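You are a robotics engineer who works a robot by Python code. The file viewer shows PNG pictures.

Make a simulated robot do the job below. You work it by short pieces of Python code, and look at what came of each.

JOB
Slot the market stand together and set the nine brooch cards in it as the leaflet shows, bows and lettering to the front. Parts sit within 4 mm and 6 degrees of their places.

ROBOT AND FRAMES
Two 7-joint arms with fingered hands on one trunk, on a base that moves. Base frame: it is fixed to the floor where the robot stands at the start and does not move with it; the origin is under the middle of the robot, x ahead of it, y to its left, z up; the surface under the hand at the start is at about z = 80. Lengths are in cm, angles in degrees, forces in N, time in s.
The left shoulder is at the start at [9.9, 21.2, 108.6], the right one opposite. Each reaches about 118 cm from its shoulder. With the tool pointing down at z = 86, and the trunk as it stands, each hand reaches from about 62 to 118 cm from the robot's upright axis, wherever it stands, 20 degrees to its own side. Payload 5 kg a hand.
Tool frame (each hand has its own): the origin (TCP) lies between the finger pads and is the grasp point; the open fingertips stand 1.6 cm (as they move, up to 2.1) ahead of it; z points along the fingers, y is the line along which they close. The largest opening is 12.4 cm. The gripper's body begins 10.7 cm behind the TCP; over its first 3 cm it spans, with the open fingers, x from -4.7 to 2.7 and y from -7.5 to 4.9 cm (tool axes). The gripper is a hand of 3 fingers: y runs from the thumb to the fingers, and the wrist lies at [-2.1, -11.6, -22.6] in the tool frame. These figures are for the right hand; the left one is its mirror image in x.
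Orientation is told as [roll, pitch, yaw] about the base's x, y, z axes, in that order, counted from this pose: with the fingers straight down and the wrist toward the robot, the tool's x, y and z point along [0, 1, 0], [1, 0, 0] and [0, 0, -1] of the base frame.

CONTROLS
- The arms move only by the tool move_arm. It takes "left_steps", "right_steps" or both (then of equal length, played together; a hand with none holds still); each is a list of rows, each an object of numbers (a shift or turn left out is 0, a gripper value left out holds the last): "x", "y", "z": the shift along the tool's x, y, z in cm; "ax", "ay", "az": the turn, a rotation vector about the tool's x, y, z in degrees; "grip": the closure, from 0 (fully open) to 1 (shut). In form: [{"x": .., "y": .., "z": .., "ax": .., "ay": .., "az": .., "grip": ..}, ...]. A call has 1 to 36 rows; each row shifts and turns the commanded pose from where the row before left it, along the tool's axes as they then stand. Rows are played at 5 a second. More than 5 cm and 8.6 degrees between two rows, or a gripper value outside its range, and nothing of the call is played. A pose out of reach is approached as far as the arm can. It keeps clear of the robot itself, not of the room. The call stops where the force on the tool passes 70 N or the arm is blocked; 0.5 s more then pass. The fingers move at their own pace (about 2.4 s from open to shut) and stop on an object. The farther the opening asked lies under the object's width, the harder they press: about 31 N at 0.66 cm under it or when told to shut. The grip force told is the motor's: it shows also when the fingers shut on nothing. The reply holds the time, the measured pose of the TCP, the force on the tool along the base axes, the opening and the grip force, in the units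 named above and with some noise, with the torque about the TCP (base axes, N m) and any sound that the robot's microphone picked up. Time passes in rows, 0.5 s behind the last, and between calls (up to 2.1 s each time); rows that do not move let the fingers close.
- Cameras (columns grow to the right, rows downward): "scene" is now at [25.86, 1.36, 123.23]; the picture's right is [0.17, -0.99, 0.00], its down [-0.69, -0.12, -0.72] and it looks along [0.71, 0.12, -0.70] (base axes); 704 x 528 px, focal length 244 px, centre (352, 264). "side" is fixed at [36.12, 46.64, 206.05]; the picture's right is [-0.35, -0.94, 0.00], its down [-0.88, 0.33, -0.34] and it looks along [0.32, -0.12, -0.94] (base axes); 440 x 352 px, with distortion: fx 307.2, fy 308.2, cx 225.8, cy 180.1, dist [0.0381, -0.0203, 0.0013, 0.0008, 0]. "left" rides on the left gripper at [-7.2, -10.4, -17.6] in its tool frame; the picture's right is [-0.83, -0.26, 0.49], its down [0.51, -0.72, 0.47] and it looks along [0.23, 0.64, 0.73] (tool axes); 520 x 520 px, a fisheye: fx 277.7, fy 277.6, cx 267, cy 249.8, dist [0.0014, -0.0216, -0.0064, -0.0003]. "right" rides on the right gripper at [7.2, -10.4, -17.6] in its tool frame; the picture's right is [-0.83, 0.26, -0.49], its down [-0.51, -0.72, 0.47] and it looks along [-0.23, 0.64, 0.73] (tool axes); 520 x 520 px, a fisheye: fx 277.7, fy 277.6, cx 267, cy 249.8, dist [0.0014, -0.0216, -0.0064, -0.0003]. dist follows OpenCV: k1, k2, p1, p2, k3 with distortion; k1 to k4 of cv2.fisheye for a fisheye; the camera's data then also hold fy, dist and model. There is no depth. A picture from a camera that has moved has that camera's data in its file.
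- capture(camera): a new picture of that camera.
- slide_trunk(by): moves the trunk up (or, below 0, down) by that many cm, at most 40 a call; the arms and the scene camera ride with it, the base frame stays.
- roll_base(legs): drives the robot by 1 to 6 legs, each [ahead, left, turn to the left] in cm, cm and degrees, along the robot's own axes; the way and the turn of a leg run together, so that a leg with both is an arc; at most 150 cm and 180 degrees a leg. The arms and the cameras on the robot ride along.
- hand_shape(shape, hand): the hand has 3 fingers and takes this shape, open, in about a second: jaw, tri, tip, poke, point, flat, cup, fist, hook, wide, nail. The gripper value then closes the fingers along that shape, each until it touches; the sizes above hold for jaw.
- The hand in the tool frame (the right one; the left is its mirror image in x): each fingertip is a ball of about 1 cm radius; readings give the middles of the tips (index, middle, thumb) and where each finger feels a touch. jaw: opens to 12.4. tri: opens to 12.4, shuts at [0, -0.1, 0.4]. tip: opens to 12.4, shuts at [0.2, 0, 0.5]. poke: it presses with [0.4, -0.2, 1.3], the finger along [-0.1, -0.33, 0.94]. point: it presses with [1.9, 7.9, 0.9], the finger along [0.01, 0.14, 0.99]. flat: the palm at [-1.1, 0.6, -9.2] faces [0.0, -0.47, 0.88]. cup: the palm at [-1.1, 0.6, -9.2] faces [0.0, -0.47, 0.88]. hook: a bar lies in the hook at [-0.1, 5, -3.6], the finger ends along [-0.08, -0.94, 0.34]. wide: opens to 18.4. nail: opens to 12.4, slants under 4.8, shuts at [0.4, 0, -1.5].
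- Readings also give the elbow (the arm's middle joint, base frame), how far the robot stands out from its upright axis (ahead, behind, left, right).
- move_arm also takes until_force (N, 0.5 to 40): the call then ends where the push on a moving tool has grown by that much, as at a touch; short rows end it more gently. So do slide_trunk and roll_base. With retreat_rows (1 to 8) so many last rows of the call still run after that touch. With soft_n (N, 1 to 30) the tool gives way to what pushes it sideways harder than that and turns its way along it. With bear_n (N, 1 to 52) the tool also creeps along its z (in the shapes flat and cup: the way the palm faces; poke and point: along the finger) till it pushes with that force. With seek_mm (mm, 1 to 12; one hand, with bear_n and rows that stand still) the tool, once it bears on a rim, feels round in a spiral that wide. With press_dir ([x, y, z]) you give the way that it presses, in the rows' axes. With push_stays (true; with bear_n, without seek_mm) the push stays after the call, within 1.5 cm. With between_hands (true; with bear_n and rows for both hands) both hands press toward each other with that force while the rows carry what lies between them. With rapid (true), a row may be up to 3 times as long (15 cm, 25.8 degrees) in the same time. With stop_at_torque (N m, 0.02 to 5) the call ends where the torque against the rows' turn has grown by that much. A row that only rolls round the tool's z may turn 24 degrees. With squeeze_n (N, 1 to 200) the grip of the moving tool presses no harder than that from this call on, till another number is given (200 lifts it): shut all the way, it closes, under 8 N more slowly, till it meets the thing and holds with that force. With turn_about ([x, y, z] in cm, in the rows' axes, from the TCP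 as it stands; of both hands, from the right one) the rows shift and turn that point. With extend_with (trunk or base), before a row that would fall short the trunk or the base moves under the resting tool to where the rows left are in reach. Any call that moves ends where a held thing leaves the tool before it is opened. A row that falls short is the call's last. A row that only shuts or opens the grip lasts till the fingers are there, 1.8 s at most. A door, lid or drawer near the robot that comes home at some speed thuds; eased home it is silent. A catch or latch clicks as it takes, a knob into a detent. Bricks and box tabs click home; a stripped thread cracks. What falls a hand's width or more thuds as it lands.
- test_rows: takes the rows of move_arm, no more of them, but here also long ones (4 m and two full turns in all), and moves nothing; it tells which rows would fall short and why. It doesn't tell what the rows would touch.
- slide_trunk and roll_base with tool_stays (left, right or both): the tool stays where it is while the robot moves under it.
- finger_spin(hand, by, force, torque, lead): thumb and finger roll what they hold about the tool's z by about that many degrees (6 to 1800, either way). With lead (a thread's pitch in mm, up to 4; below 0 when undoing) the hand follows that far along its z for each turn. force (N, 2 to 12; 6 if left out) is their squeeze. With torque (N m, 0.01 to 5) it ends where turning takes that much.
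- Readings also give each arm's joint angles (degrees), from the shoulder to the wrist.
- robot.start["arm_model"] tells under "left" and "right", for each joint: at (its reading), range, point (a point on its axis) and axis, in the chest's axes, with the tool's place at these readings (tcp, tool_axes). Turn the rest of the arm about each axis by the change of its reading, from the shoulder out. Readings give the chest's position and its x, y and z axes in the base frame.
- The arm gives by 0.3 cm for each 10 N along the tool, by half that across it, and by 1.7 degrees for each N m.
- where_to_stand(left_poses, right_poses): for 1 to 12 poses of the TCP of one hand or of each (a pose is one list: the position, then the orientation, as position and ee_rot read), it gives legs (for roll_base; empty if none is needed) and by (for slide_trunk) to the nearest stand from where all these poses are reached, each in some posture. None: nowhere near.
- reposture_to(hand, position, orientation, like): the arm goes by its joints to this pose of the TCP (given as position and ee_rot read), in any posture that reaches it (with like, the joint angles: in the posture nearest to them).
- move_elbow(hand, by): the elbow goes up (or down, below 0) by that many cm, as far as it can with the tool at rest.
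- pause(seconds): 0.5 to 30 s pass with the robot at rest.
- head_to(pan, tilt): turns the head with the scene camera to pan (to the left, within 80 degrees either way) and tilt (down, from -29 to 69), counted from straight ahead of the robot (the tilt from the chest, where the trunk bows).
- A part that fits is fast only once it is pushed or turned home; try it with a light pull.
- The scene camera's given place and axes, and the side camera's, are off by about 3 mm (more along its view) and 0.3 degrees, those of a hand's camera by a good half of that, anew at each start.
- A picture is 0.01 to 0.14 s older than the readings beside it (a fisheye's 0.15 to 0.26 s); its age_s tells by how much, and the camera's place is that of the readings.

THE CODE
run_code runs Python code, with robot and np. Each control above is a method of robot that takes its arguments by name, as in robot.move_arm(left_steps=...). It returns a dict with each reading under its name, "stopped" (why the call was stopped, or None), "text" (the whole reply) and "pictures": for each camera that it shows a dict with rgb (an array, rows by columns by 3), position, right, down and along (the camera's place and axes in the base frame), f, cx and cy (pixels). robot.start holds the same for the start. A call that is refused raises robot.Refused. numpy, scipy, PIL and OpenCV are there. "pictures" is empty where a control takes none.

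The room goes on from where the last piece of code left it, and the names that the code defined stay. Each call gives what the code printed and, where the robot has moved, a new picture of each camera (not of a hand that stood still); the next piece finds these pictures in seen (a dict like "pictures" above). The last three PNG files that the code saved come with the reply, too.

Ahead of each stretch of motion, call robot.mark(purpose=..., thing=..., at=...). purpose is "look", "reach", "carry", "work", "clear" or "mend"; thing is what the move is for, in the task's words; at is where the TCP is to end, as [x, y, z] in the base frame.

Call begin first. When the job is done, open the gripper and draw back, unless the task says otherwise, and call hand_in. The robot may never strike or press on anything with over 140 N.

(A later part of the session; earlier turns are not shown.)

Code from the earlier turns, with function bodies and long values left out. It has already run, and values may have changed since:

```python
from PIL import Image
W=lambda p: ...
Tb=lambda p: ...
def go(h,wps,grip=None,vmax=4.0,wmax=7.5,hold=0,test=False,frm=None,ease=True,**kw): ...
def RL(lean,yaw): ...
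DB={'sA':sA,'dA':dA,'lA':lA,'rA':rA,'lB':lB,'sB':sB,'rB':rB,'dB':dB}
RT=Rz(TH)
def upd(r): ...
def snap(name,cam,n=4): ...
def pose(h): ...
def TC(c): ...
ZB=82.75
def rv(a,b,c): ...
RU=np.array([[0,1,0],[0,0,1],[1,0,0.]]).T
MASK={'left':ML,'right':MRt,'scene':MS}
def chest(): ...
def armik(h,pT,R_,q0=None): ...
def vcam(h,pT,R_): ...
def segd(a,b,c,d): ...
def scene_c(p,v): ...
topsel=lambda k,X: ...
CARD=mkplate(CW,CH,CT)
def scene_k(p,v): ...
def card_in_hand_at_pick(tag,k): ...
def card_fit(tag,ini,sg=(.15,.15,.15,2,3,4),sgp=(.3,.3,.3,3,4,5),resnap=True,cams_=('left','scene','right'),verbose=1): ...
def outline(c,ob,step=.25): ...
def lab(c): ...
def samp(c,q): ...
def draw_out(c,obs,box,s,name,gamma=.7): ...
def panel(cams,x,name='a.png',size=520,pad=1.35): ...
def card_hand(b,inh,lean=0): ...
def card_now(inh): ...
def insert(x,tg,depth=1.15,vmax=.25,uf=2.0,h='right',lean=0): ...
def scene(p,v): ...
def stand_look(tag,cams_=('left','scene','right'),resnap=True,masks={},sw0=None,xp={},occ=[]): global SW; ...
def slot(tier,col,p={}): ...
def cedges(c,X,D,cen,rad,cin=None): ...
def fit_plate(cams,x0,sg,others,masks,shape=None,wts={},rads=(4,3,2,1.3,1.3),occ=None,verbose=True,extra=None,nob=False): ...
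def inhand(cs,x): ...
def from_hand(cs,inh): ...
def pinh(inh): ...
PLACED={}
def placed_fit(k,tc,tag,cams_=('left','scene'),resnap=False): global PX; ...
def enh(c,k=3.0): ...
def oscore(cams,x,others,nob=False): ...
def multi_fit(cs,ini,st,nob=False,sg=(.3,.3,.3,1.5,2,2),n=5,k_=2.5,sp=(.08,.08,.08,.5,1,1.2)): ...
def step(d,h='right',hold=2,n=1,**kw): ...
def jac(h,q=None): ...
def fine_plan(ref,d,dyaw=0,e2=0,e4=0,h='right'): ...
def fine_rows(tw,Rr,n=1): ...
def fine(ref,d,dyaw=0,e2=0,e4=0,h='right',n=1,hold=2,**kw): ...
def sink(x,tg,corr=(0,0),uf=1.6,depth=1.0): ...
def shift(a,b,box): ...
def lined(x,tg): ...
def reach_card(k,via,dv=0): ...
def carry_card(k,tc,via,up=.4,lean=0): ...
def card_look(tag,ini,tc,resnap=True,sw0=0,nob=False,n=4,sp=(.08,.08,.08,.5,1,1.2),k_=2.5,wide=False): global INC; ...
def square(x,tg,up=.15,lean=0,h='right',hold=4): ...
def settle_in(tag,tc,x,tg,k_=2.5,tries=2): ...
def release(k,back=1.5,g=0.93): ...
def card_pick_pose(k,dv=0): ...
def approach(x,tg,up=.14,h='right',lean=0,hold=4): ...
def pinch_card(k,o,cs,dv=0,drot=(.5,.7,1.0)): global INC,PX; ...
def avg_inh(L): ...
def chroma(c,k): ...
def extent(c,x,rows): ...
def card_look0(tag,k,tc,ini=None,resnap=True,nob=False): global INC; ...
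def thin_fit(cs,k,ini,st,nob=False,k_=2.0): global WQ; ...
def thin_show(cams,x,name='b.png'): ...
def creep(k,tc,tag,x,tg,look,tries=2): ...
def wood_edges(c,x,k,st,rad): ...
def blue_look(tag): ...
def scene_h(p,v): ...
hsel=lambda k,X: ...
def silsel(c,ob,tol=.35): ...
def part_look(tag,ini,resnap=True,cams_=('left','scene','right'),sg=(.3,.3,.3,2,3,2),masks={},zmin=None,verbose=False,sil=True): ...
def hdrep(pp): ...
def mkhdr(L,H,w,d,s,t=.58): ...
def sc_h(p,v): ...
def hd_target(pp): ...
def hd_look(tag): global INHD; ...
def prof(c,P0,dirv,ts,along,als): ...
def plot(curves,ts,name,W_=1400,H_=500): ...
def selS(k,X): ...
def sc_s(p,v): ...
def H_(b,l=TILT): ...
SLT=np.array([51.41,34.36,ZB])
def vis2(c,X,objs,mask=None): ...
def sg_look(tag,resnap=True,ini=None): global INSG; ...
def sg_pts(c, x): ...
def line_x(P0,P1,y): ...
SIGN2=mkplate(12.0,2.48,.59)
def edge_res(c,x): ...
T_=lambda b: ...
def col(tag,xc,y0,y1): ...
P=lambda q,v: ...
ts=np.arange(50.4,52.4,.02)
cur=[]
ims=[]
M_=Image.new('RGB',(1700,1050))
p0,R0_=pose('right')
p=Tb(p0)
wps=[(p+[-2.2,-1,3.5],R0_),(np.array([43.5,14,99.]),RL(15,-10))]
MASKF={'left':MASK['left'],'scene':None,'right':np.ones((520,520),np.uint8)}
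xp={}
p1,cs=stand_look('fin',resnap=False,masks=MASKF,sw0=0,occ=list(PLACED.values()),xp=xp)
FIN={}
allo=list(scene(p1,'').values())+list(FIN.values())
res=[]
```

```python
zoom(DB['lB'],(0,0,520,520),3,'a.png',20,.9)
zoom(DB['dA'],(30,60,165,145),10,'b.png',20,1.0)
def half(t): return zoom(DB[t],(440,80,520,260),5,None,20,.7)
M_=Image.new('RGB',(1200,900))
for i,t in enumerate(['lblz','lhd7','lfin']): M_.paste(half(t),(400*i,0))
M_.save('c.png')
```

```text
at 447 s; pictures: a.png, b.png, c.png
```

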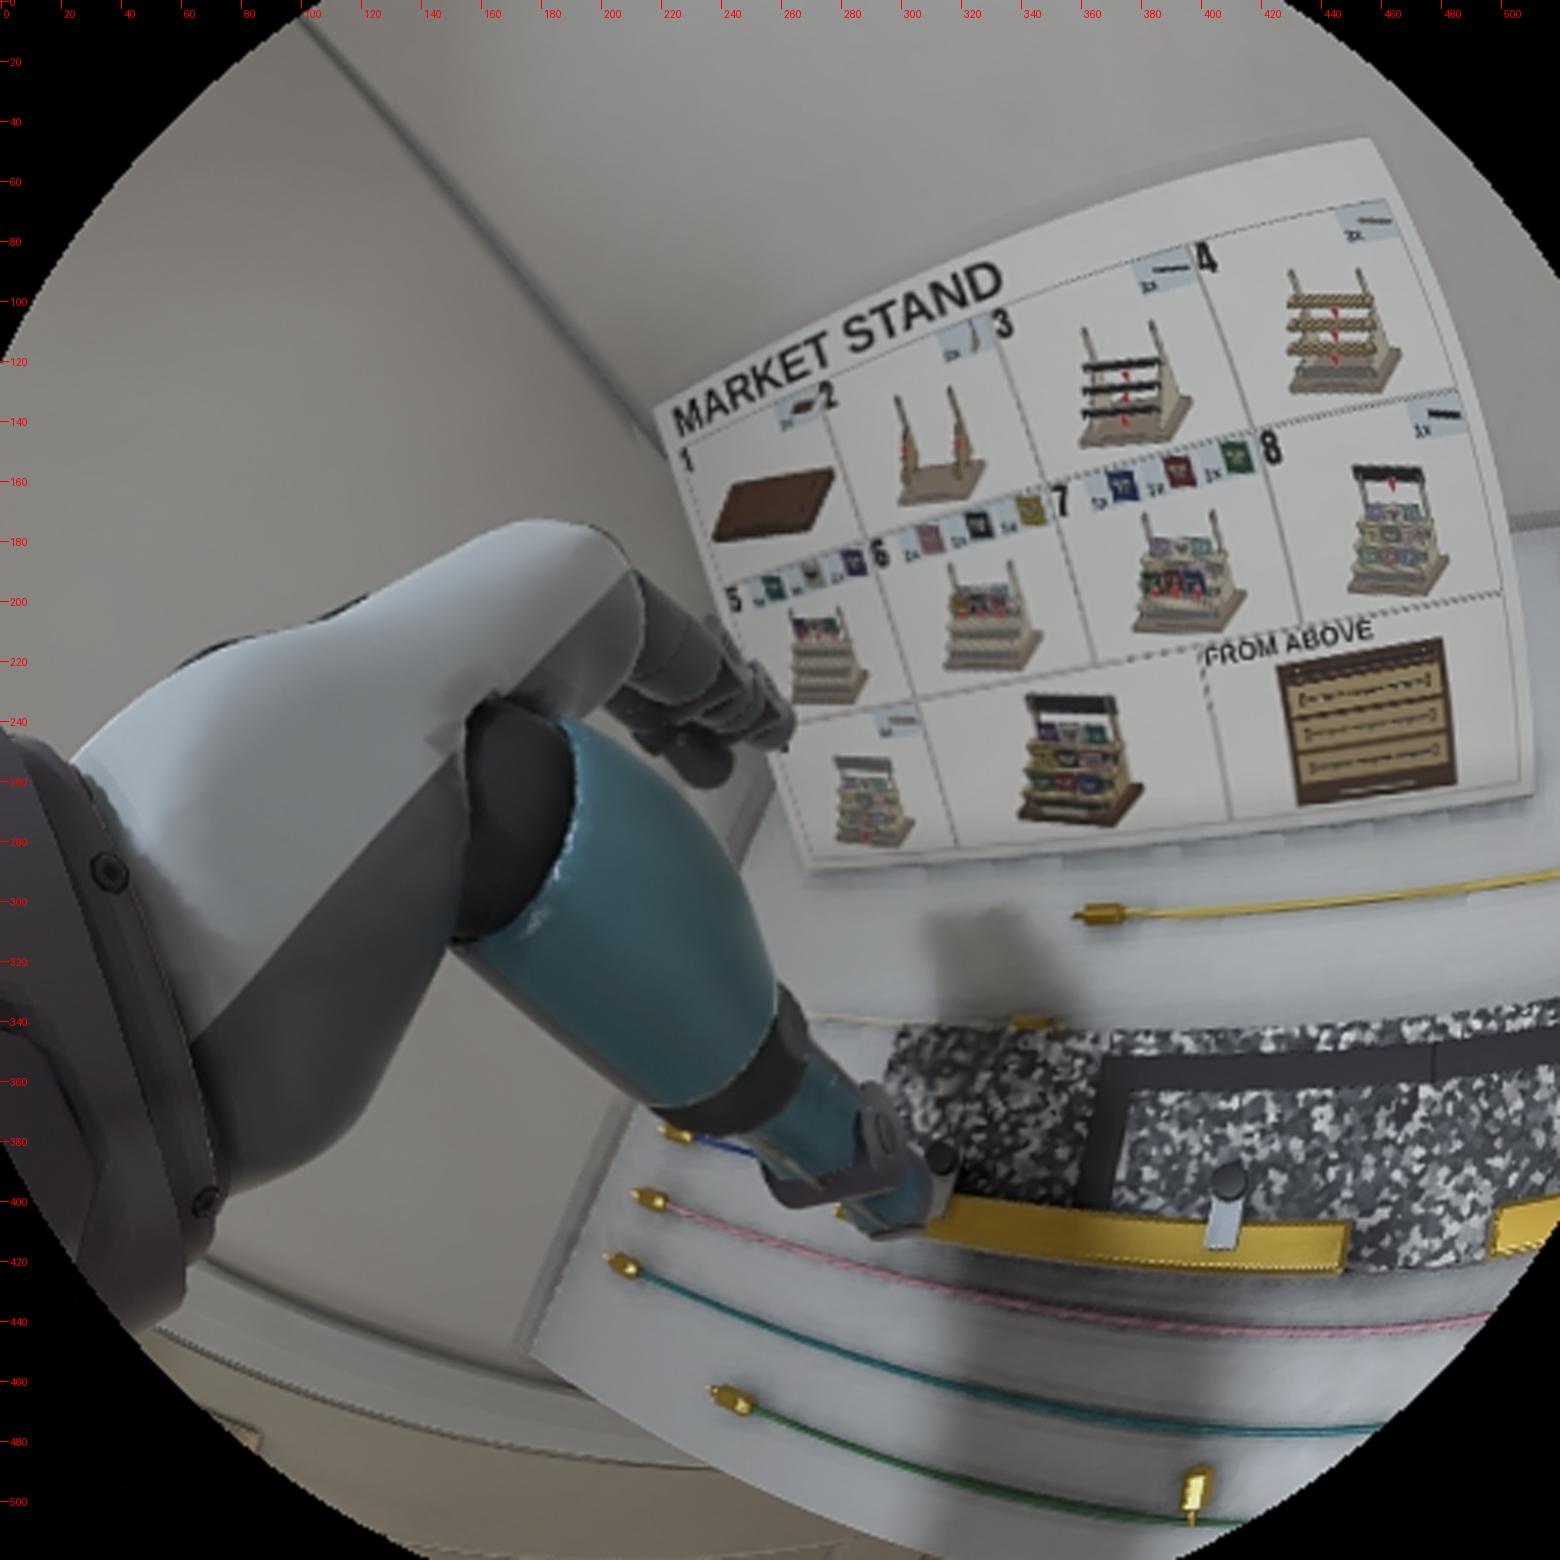

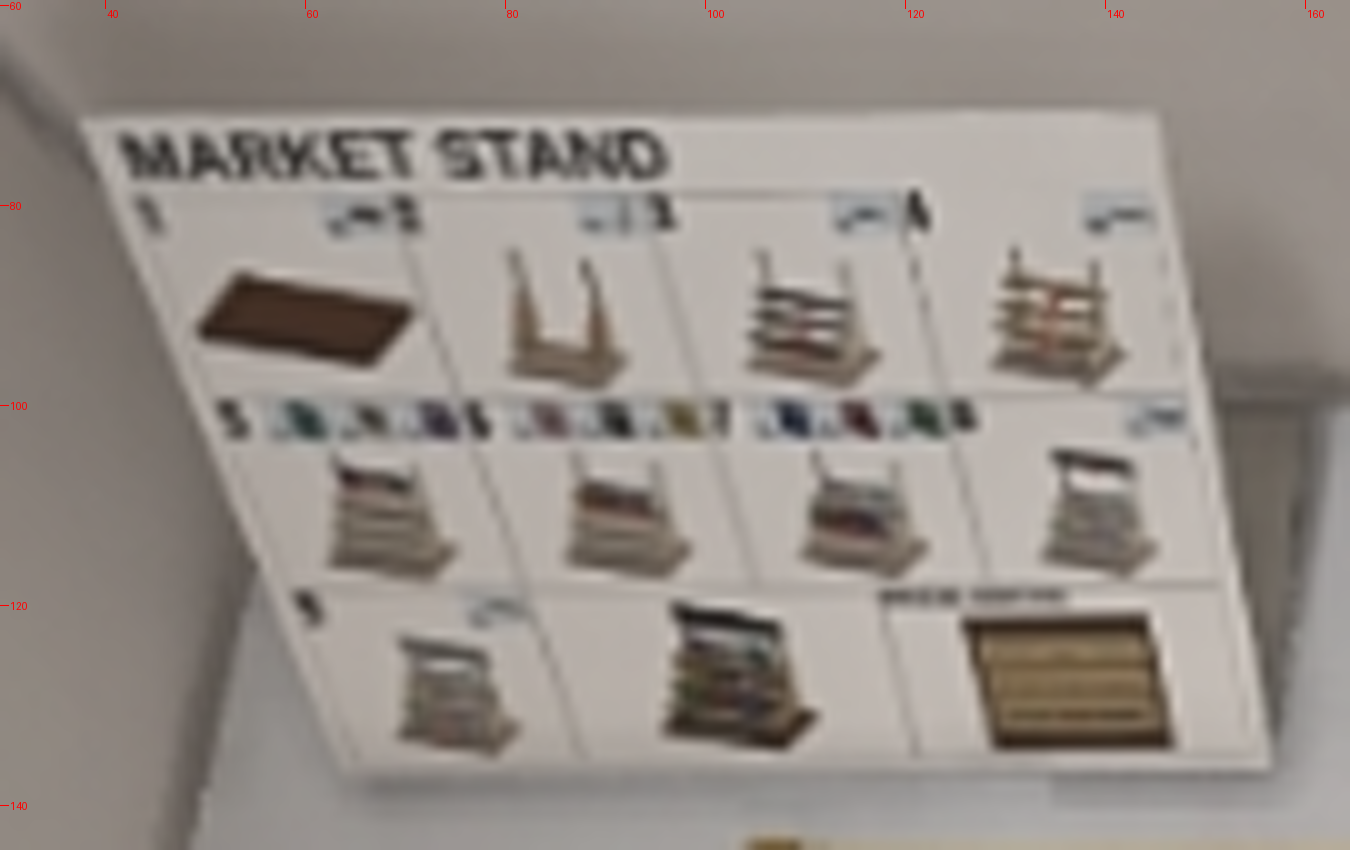

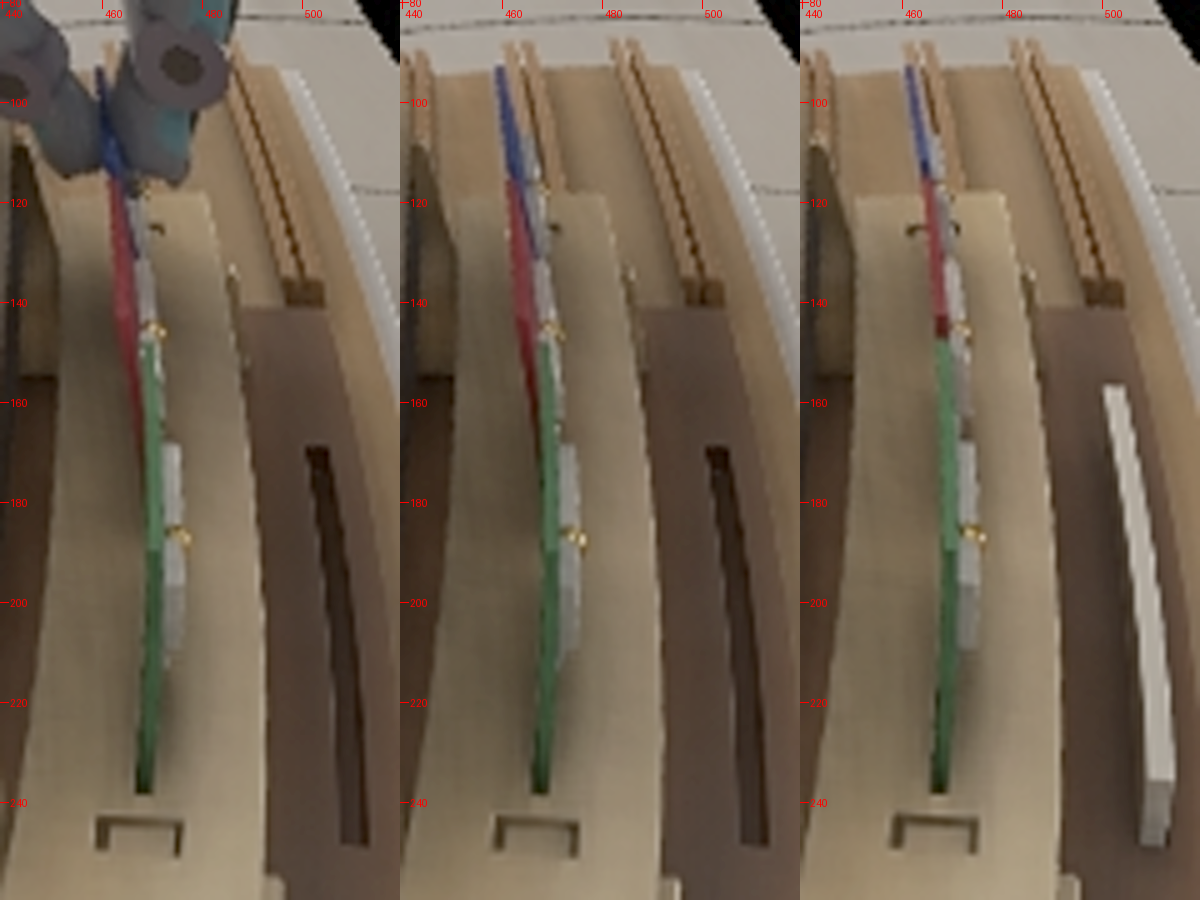

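```python
p0,R0_=pose('left'); p=Tb(p0); print(p.round(1),R2e(RT.T@R0_).round(1))
wps=[(p+[-4,4.5,6],R0_),(np.array([48.,61,102]),RL(12,-25))]
go('left',wps,test=True,frm=(p0,R0_))
robot.mark(purpose='clear',thing='market stand',at=list(W(wps[-1][0])))
r=go('left',wps,grip=0.0,vmax=3.2,hold=3,frm=(p0,R0_)); print(r['left_finger_gap'],r['right_finger_gap'],r['stopped'])
for cm in('left','scene','right'): snap(cm[0]+'end',cm)
zoom(DB['send'],(325,115,465,275),7,'a.png',20,.8)
zoom(DB['lend'],(220,60,520,420),3.2,'b.png',20,.8)
```

```text
[69.  53.5 90.1] [  0.1 -12.2 -45.1]
9 every row is in reach
left fingertips at the last pose, as now bent (base frame): [[68.2, 37.6, 101.8], [66.7, 40.7, 107.5], [66.0, 40.3, 101.3]]
t=449.4 left T [ 48.34  60.9  102.26] [  5.2 -10.7 -25.5] F [ 0.8  0.1 -0.9] Fm [-0.72  0.25  0.05] gap 11.84 gf 0.0
11.84 11.92 None
at 449 s; pictures: scene, left, side, a.png, b.png
```

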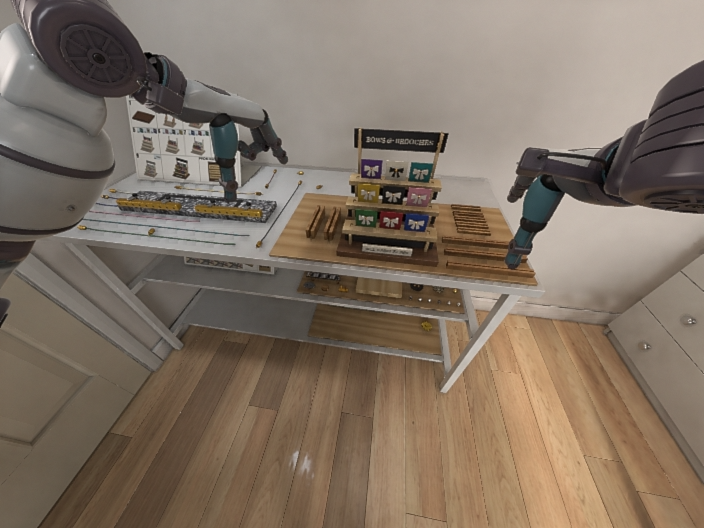

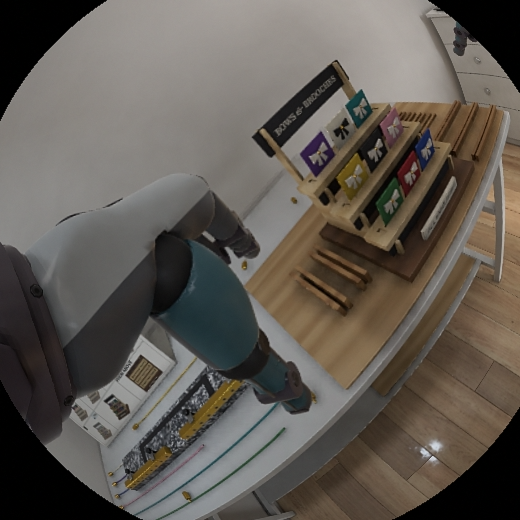

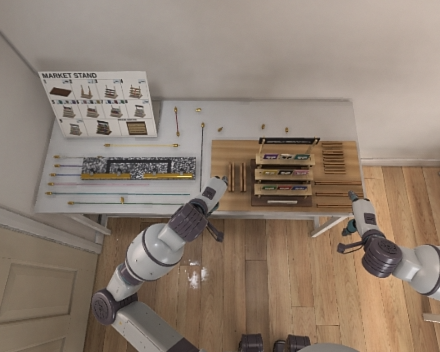

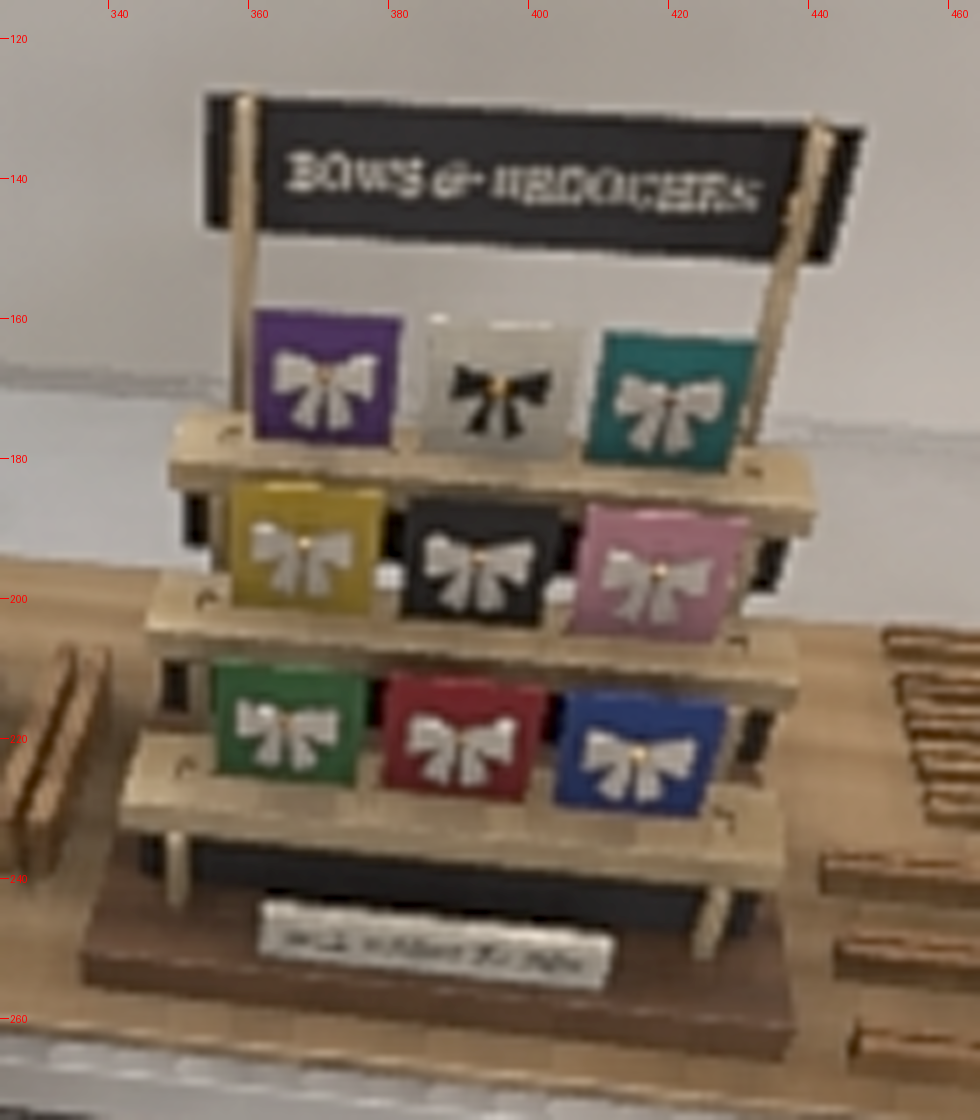

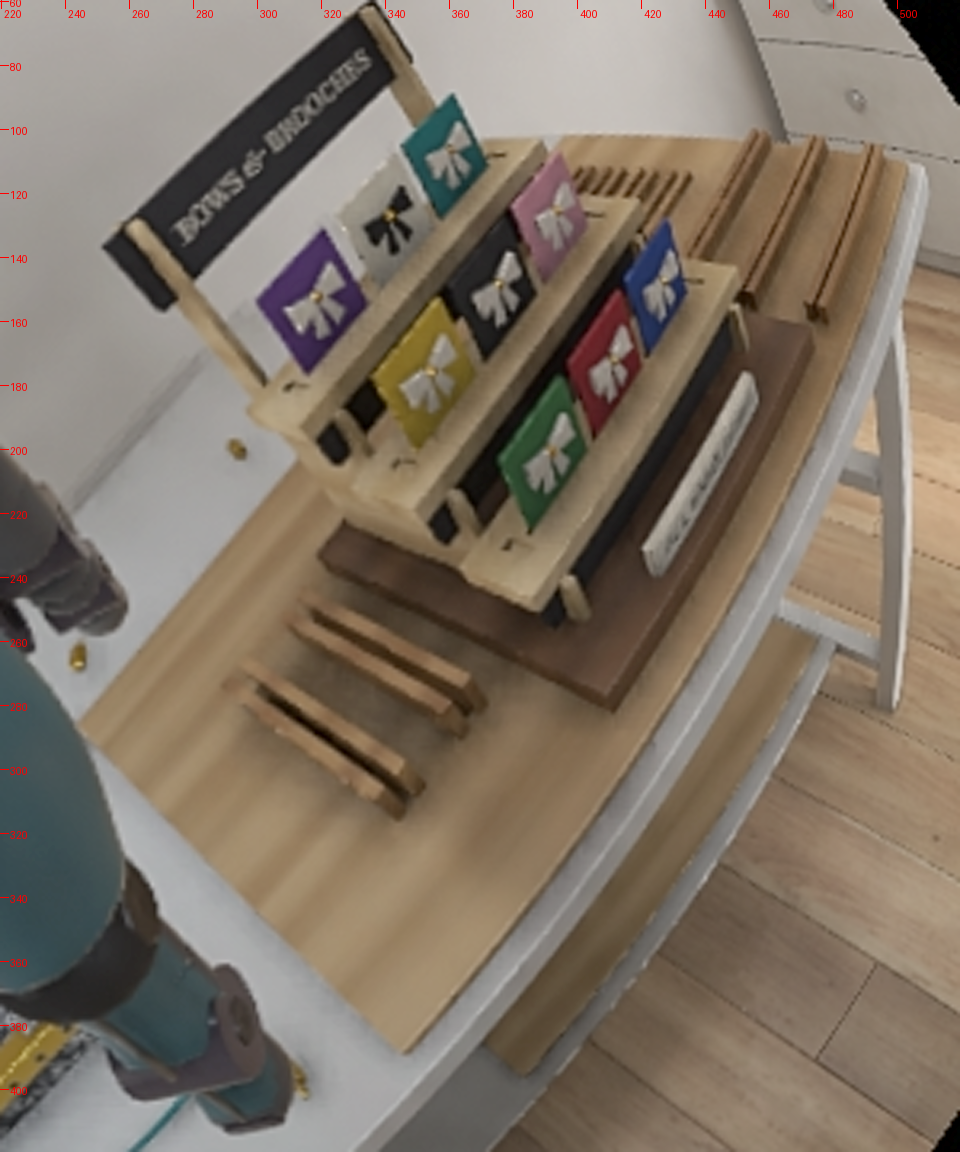

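```python
c=snap('dend','side')
M_=Image.new('RGB',(1400,1320))
M_.paste(zoom(DB['dA'],(25,60,375,225),4,None,0,.9),(0,0)); M_.paste(zoom(c,(25,60,375,225),4,None,0,.9),(0,660)); M_.save('a.png')
```

```text
at 449 s; pictures: a.png
```

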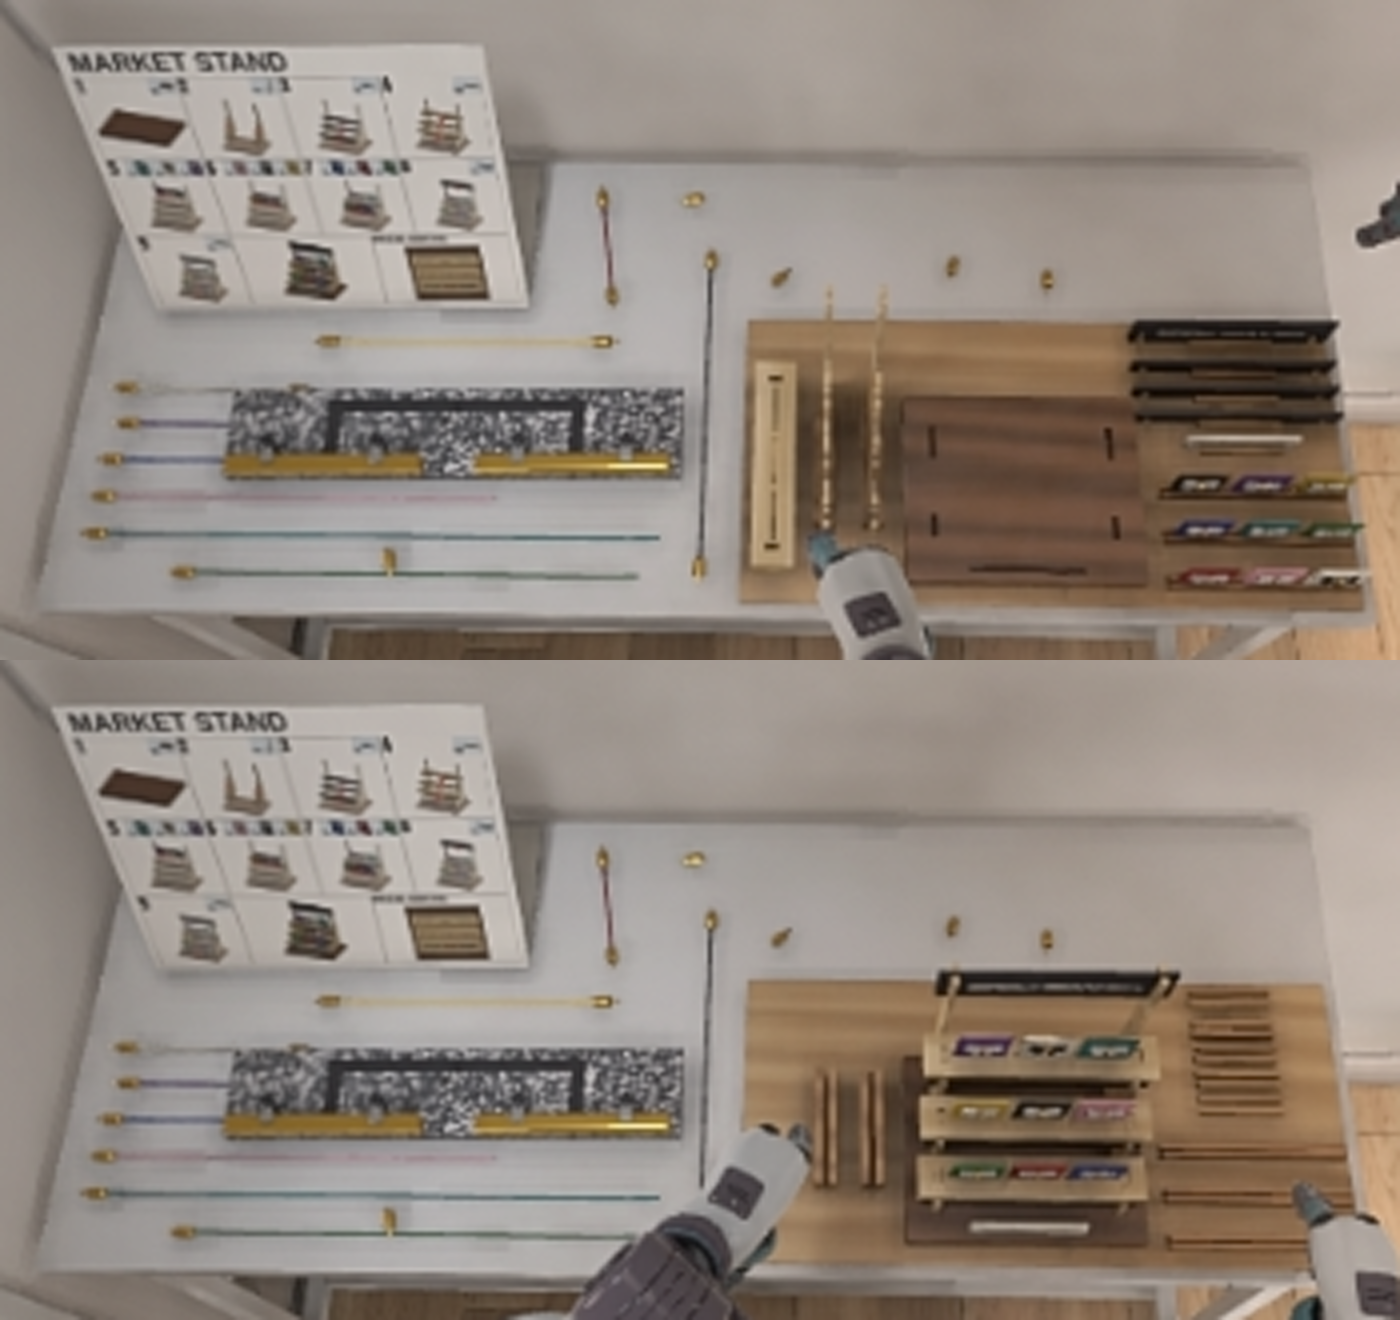

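Request:
hand_in()

```text
Handed in.
```

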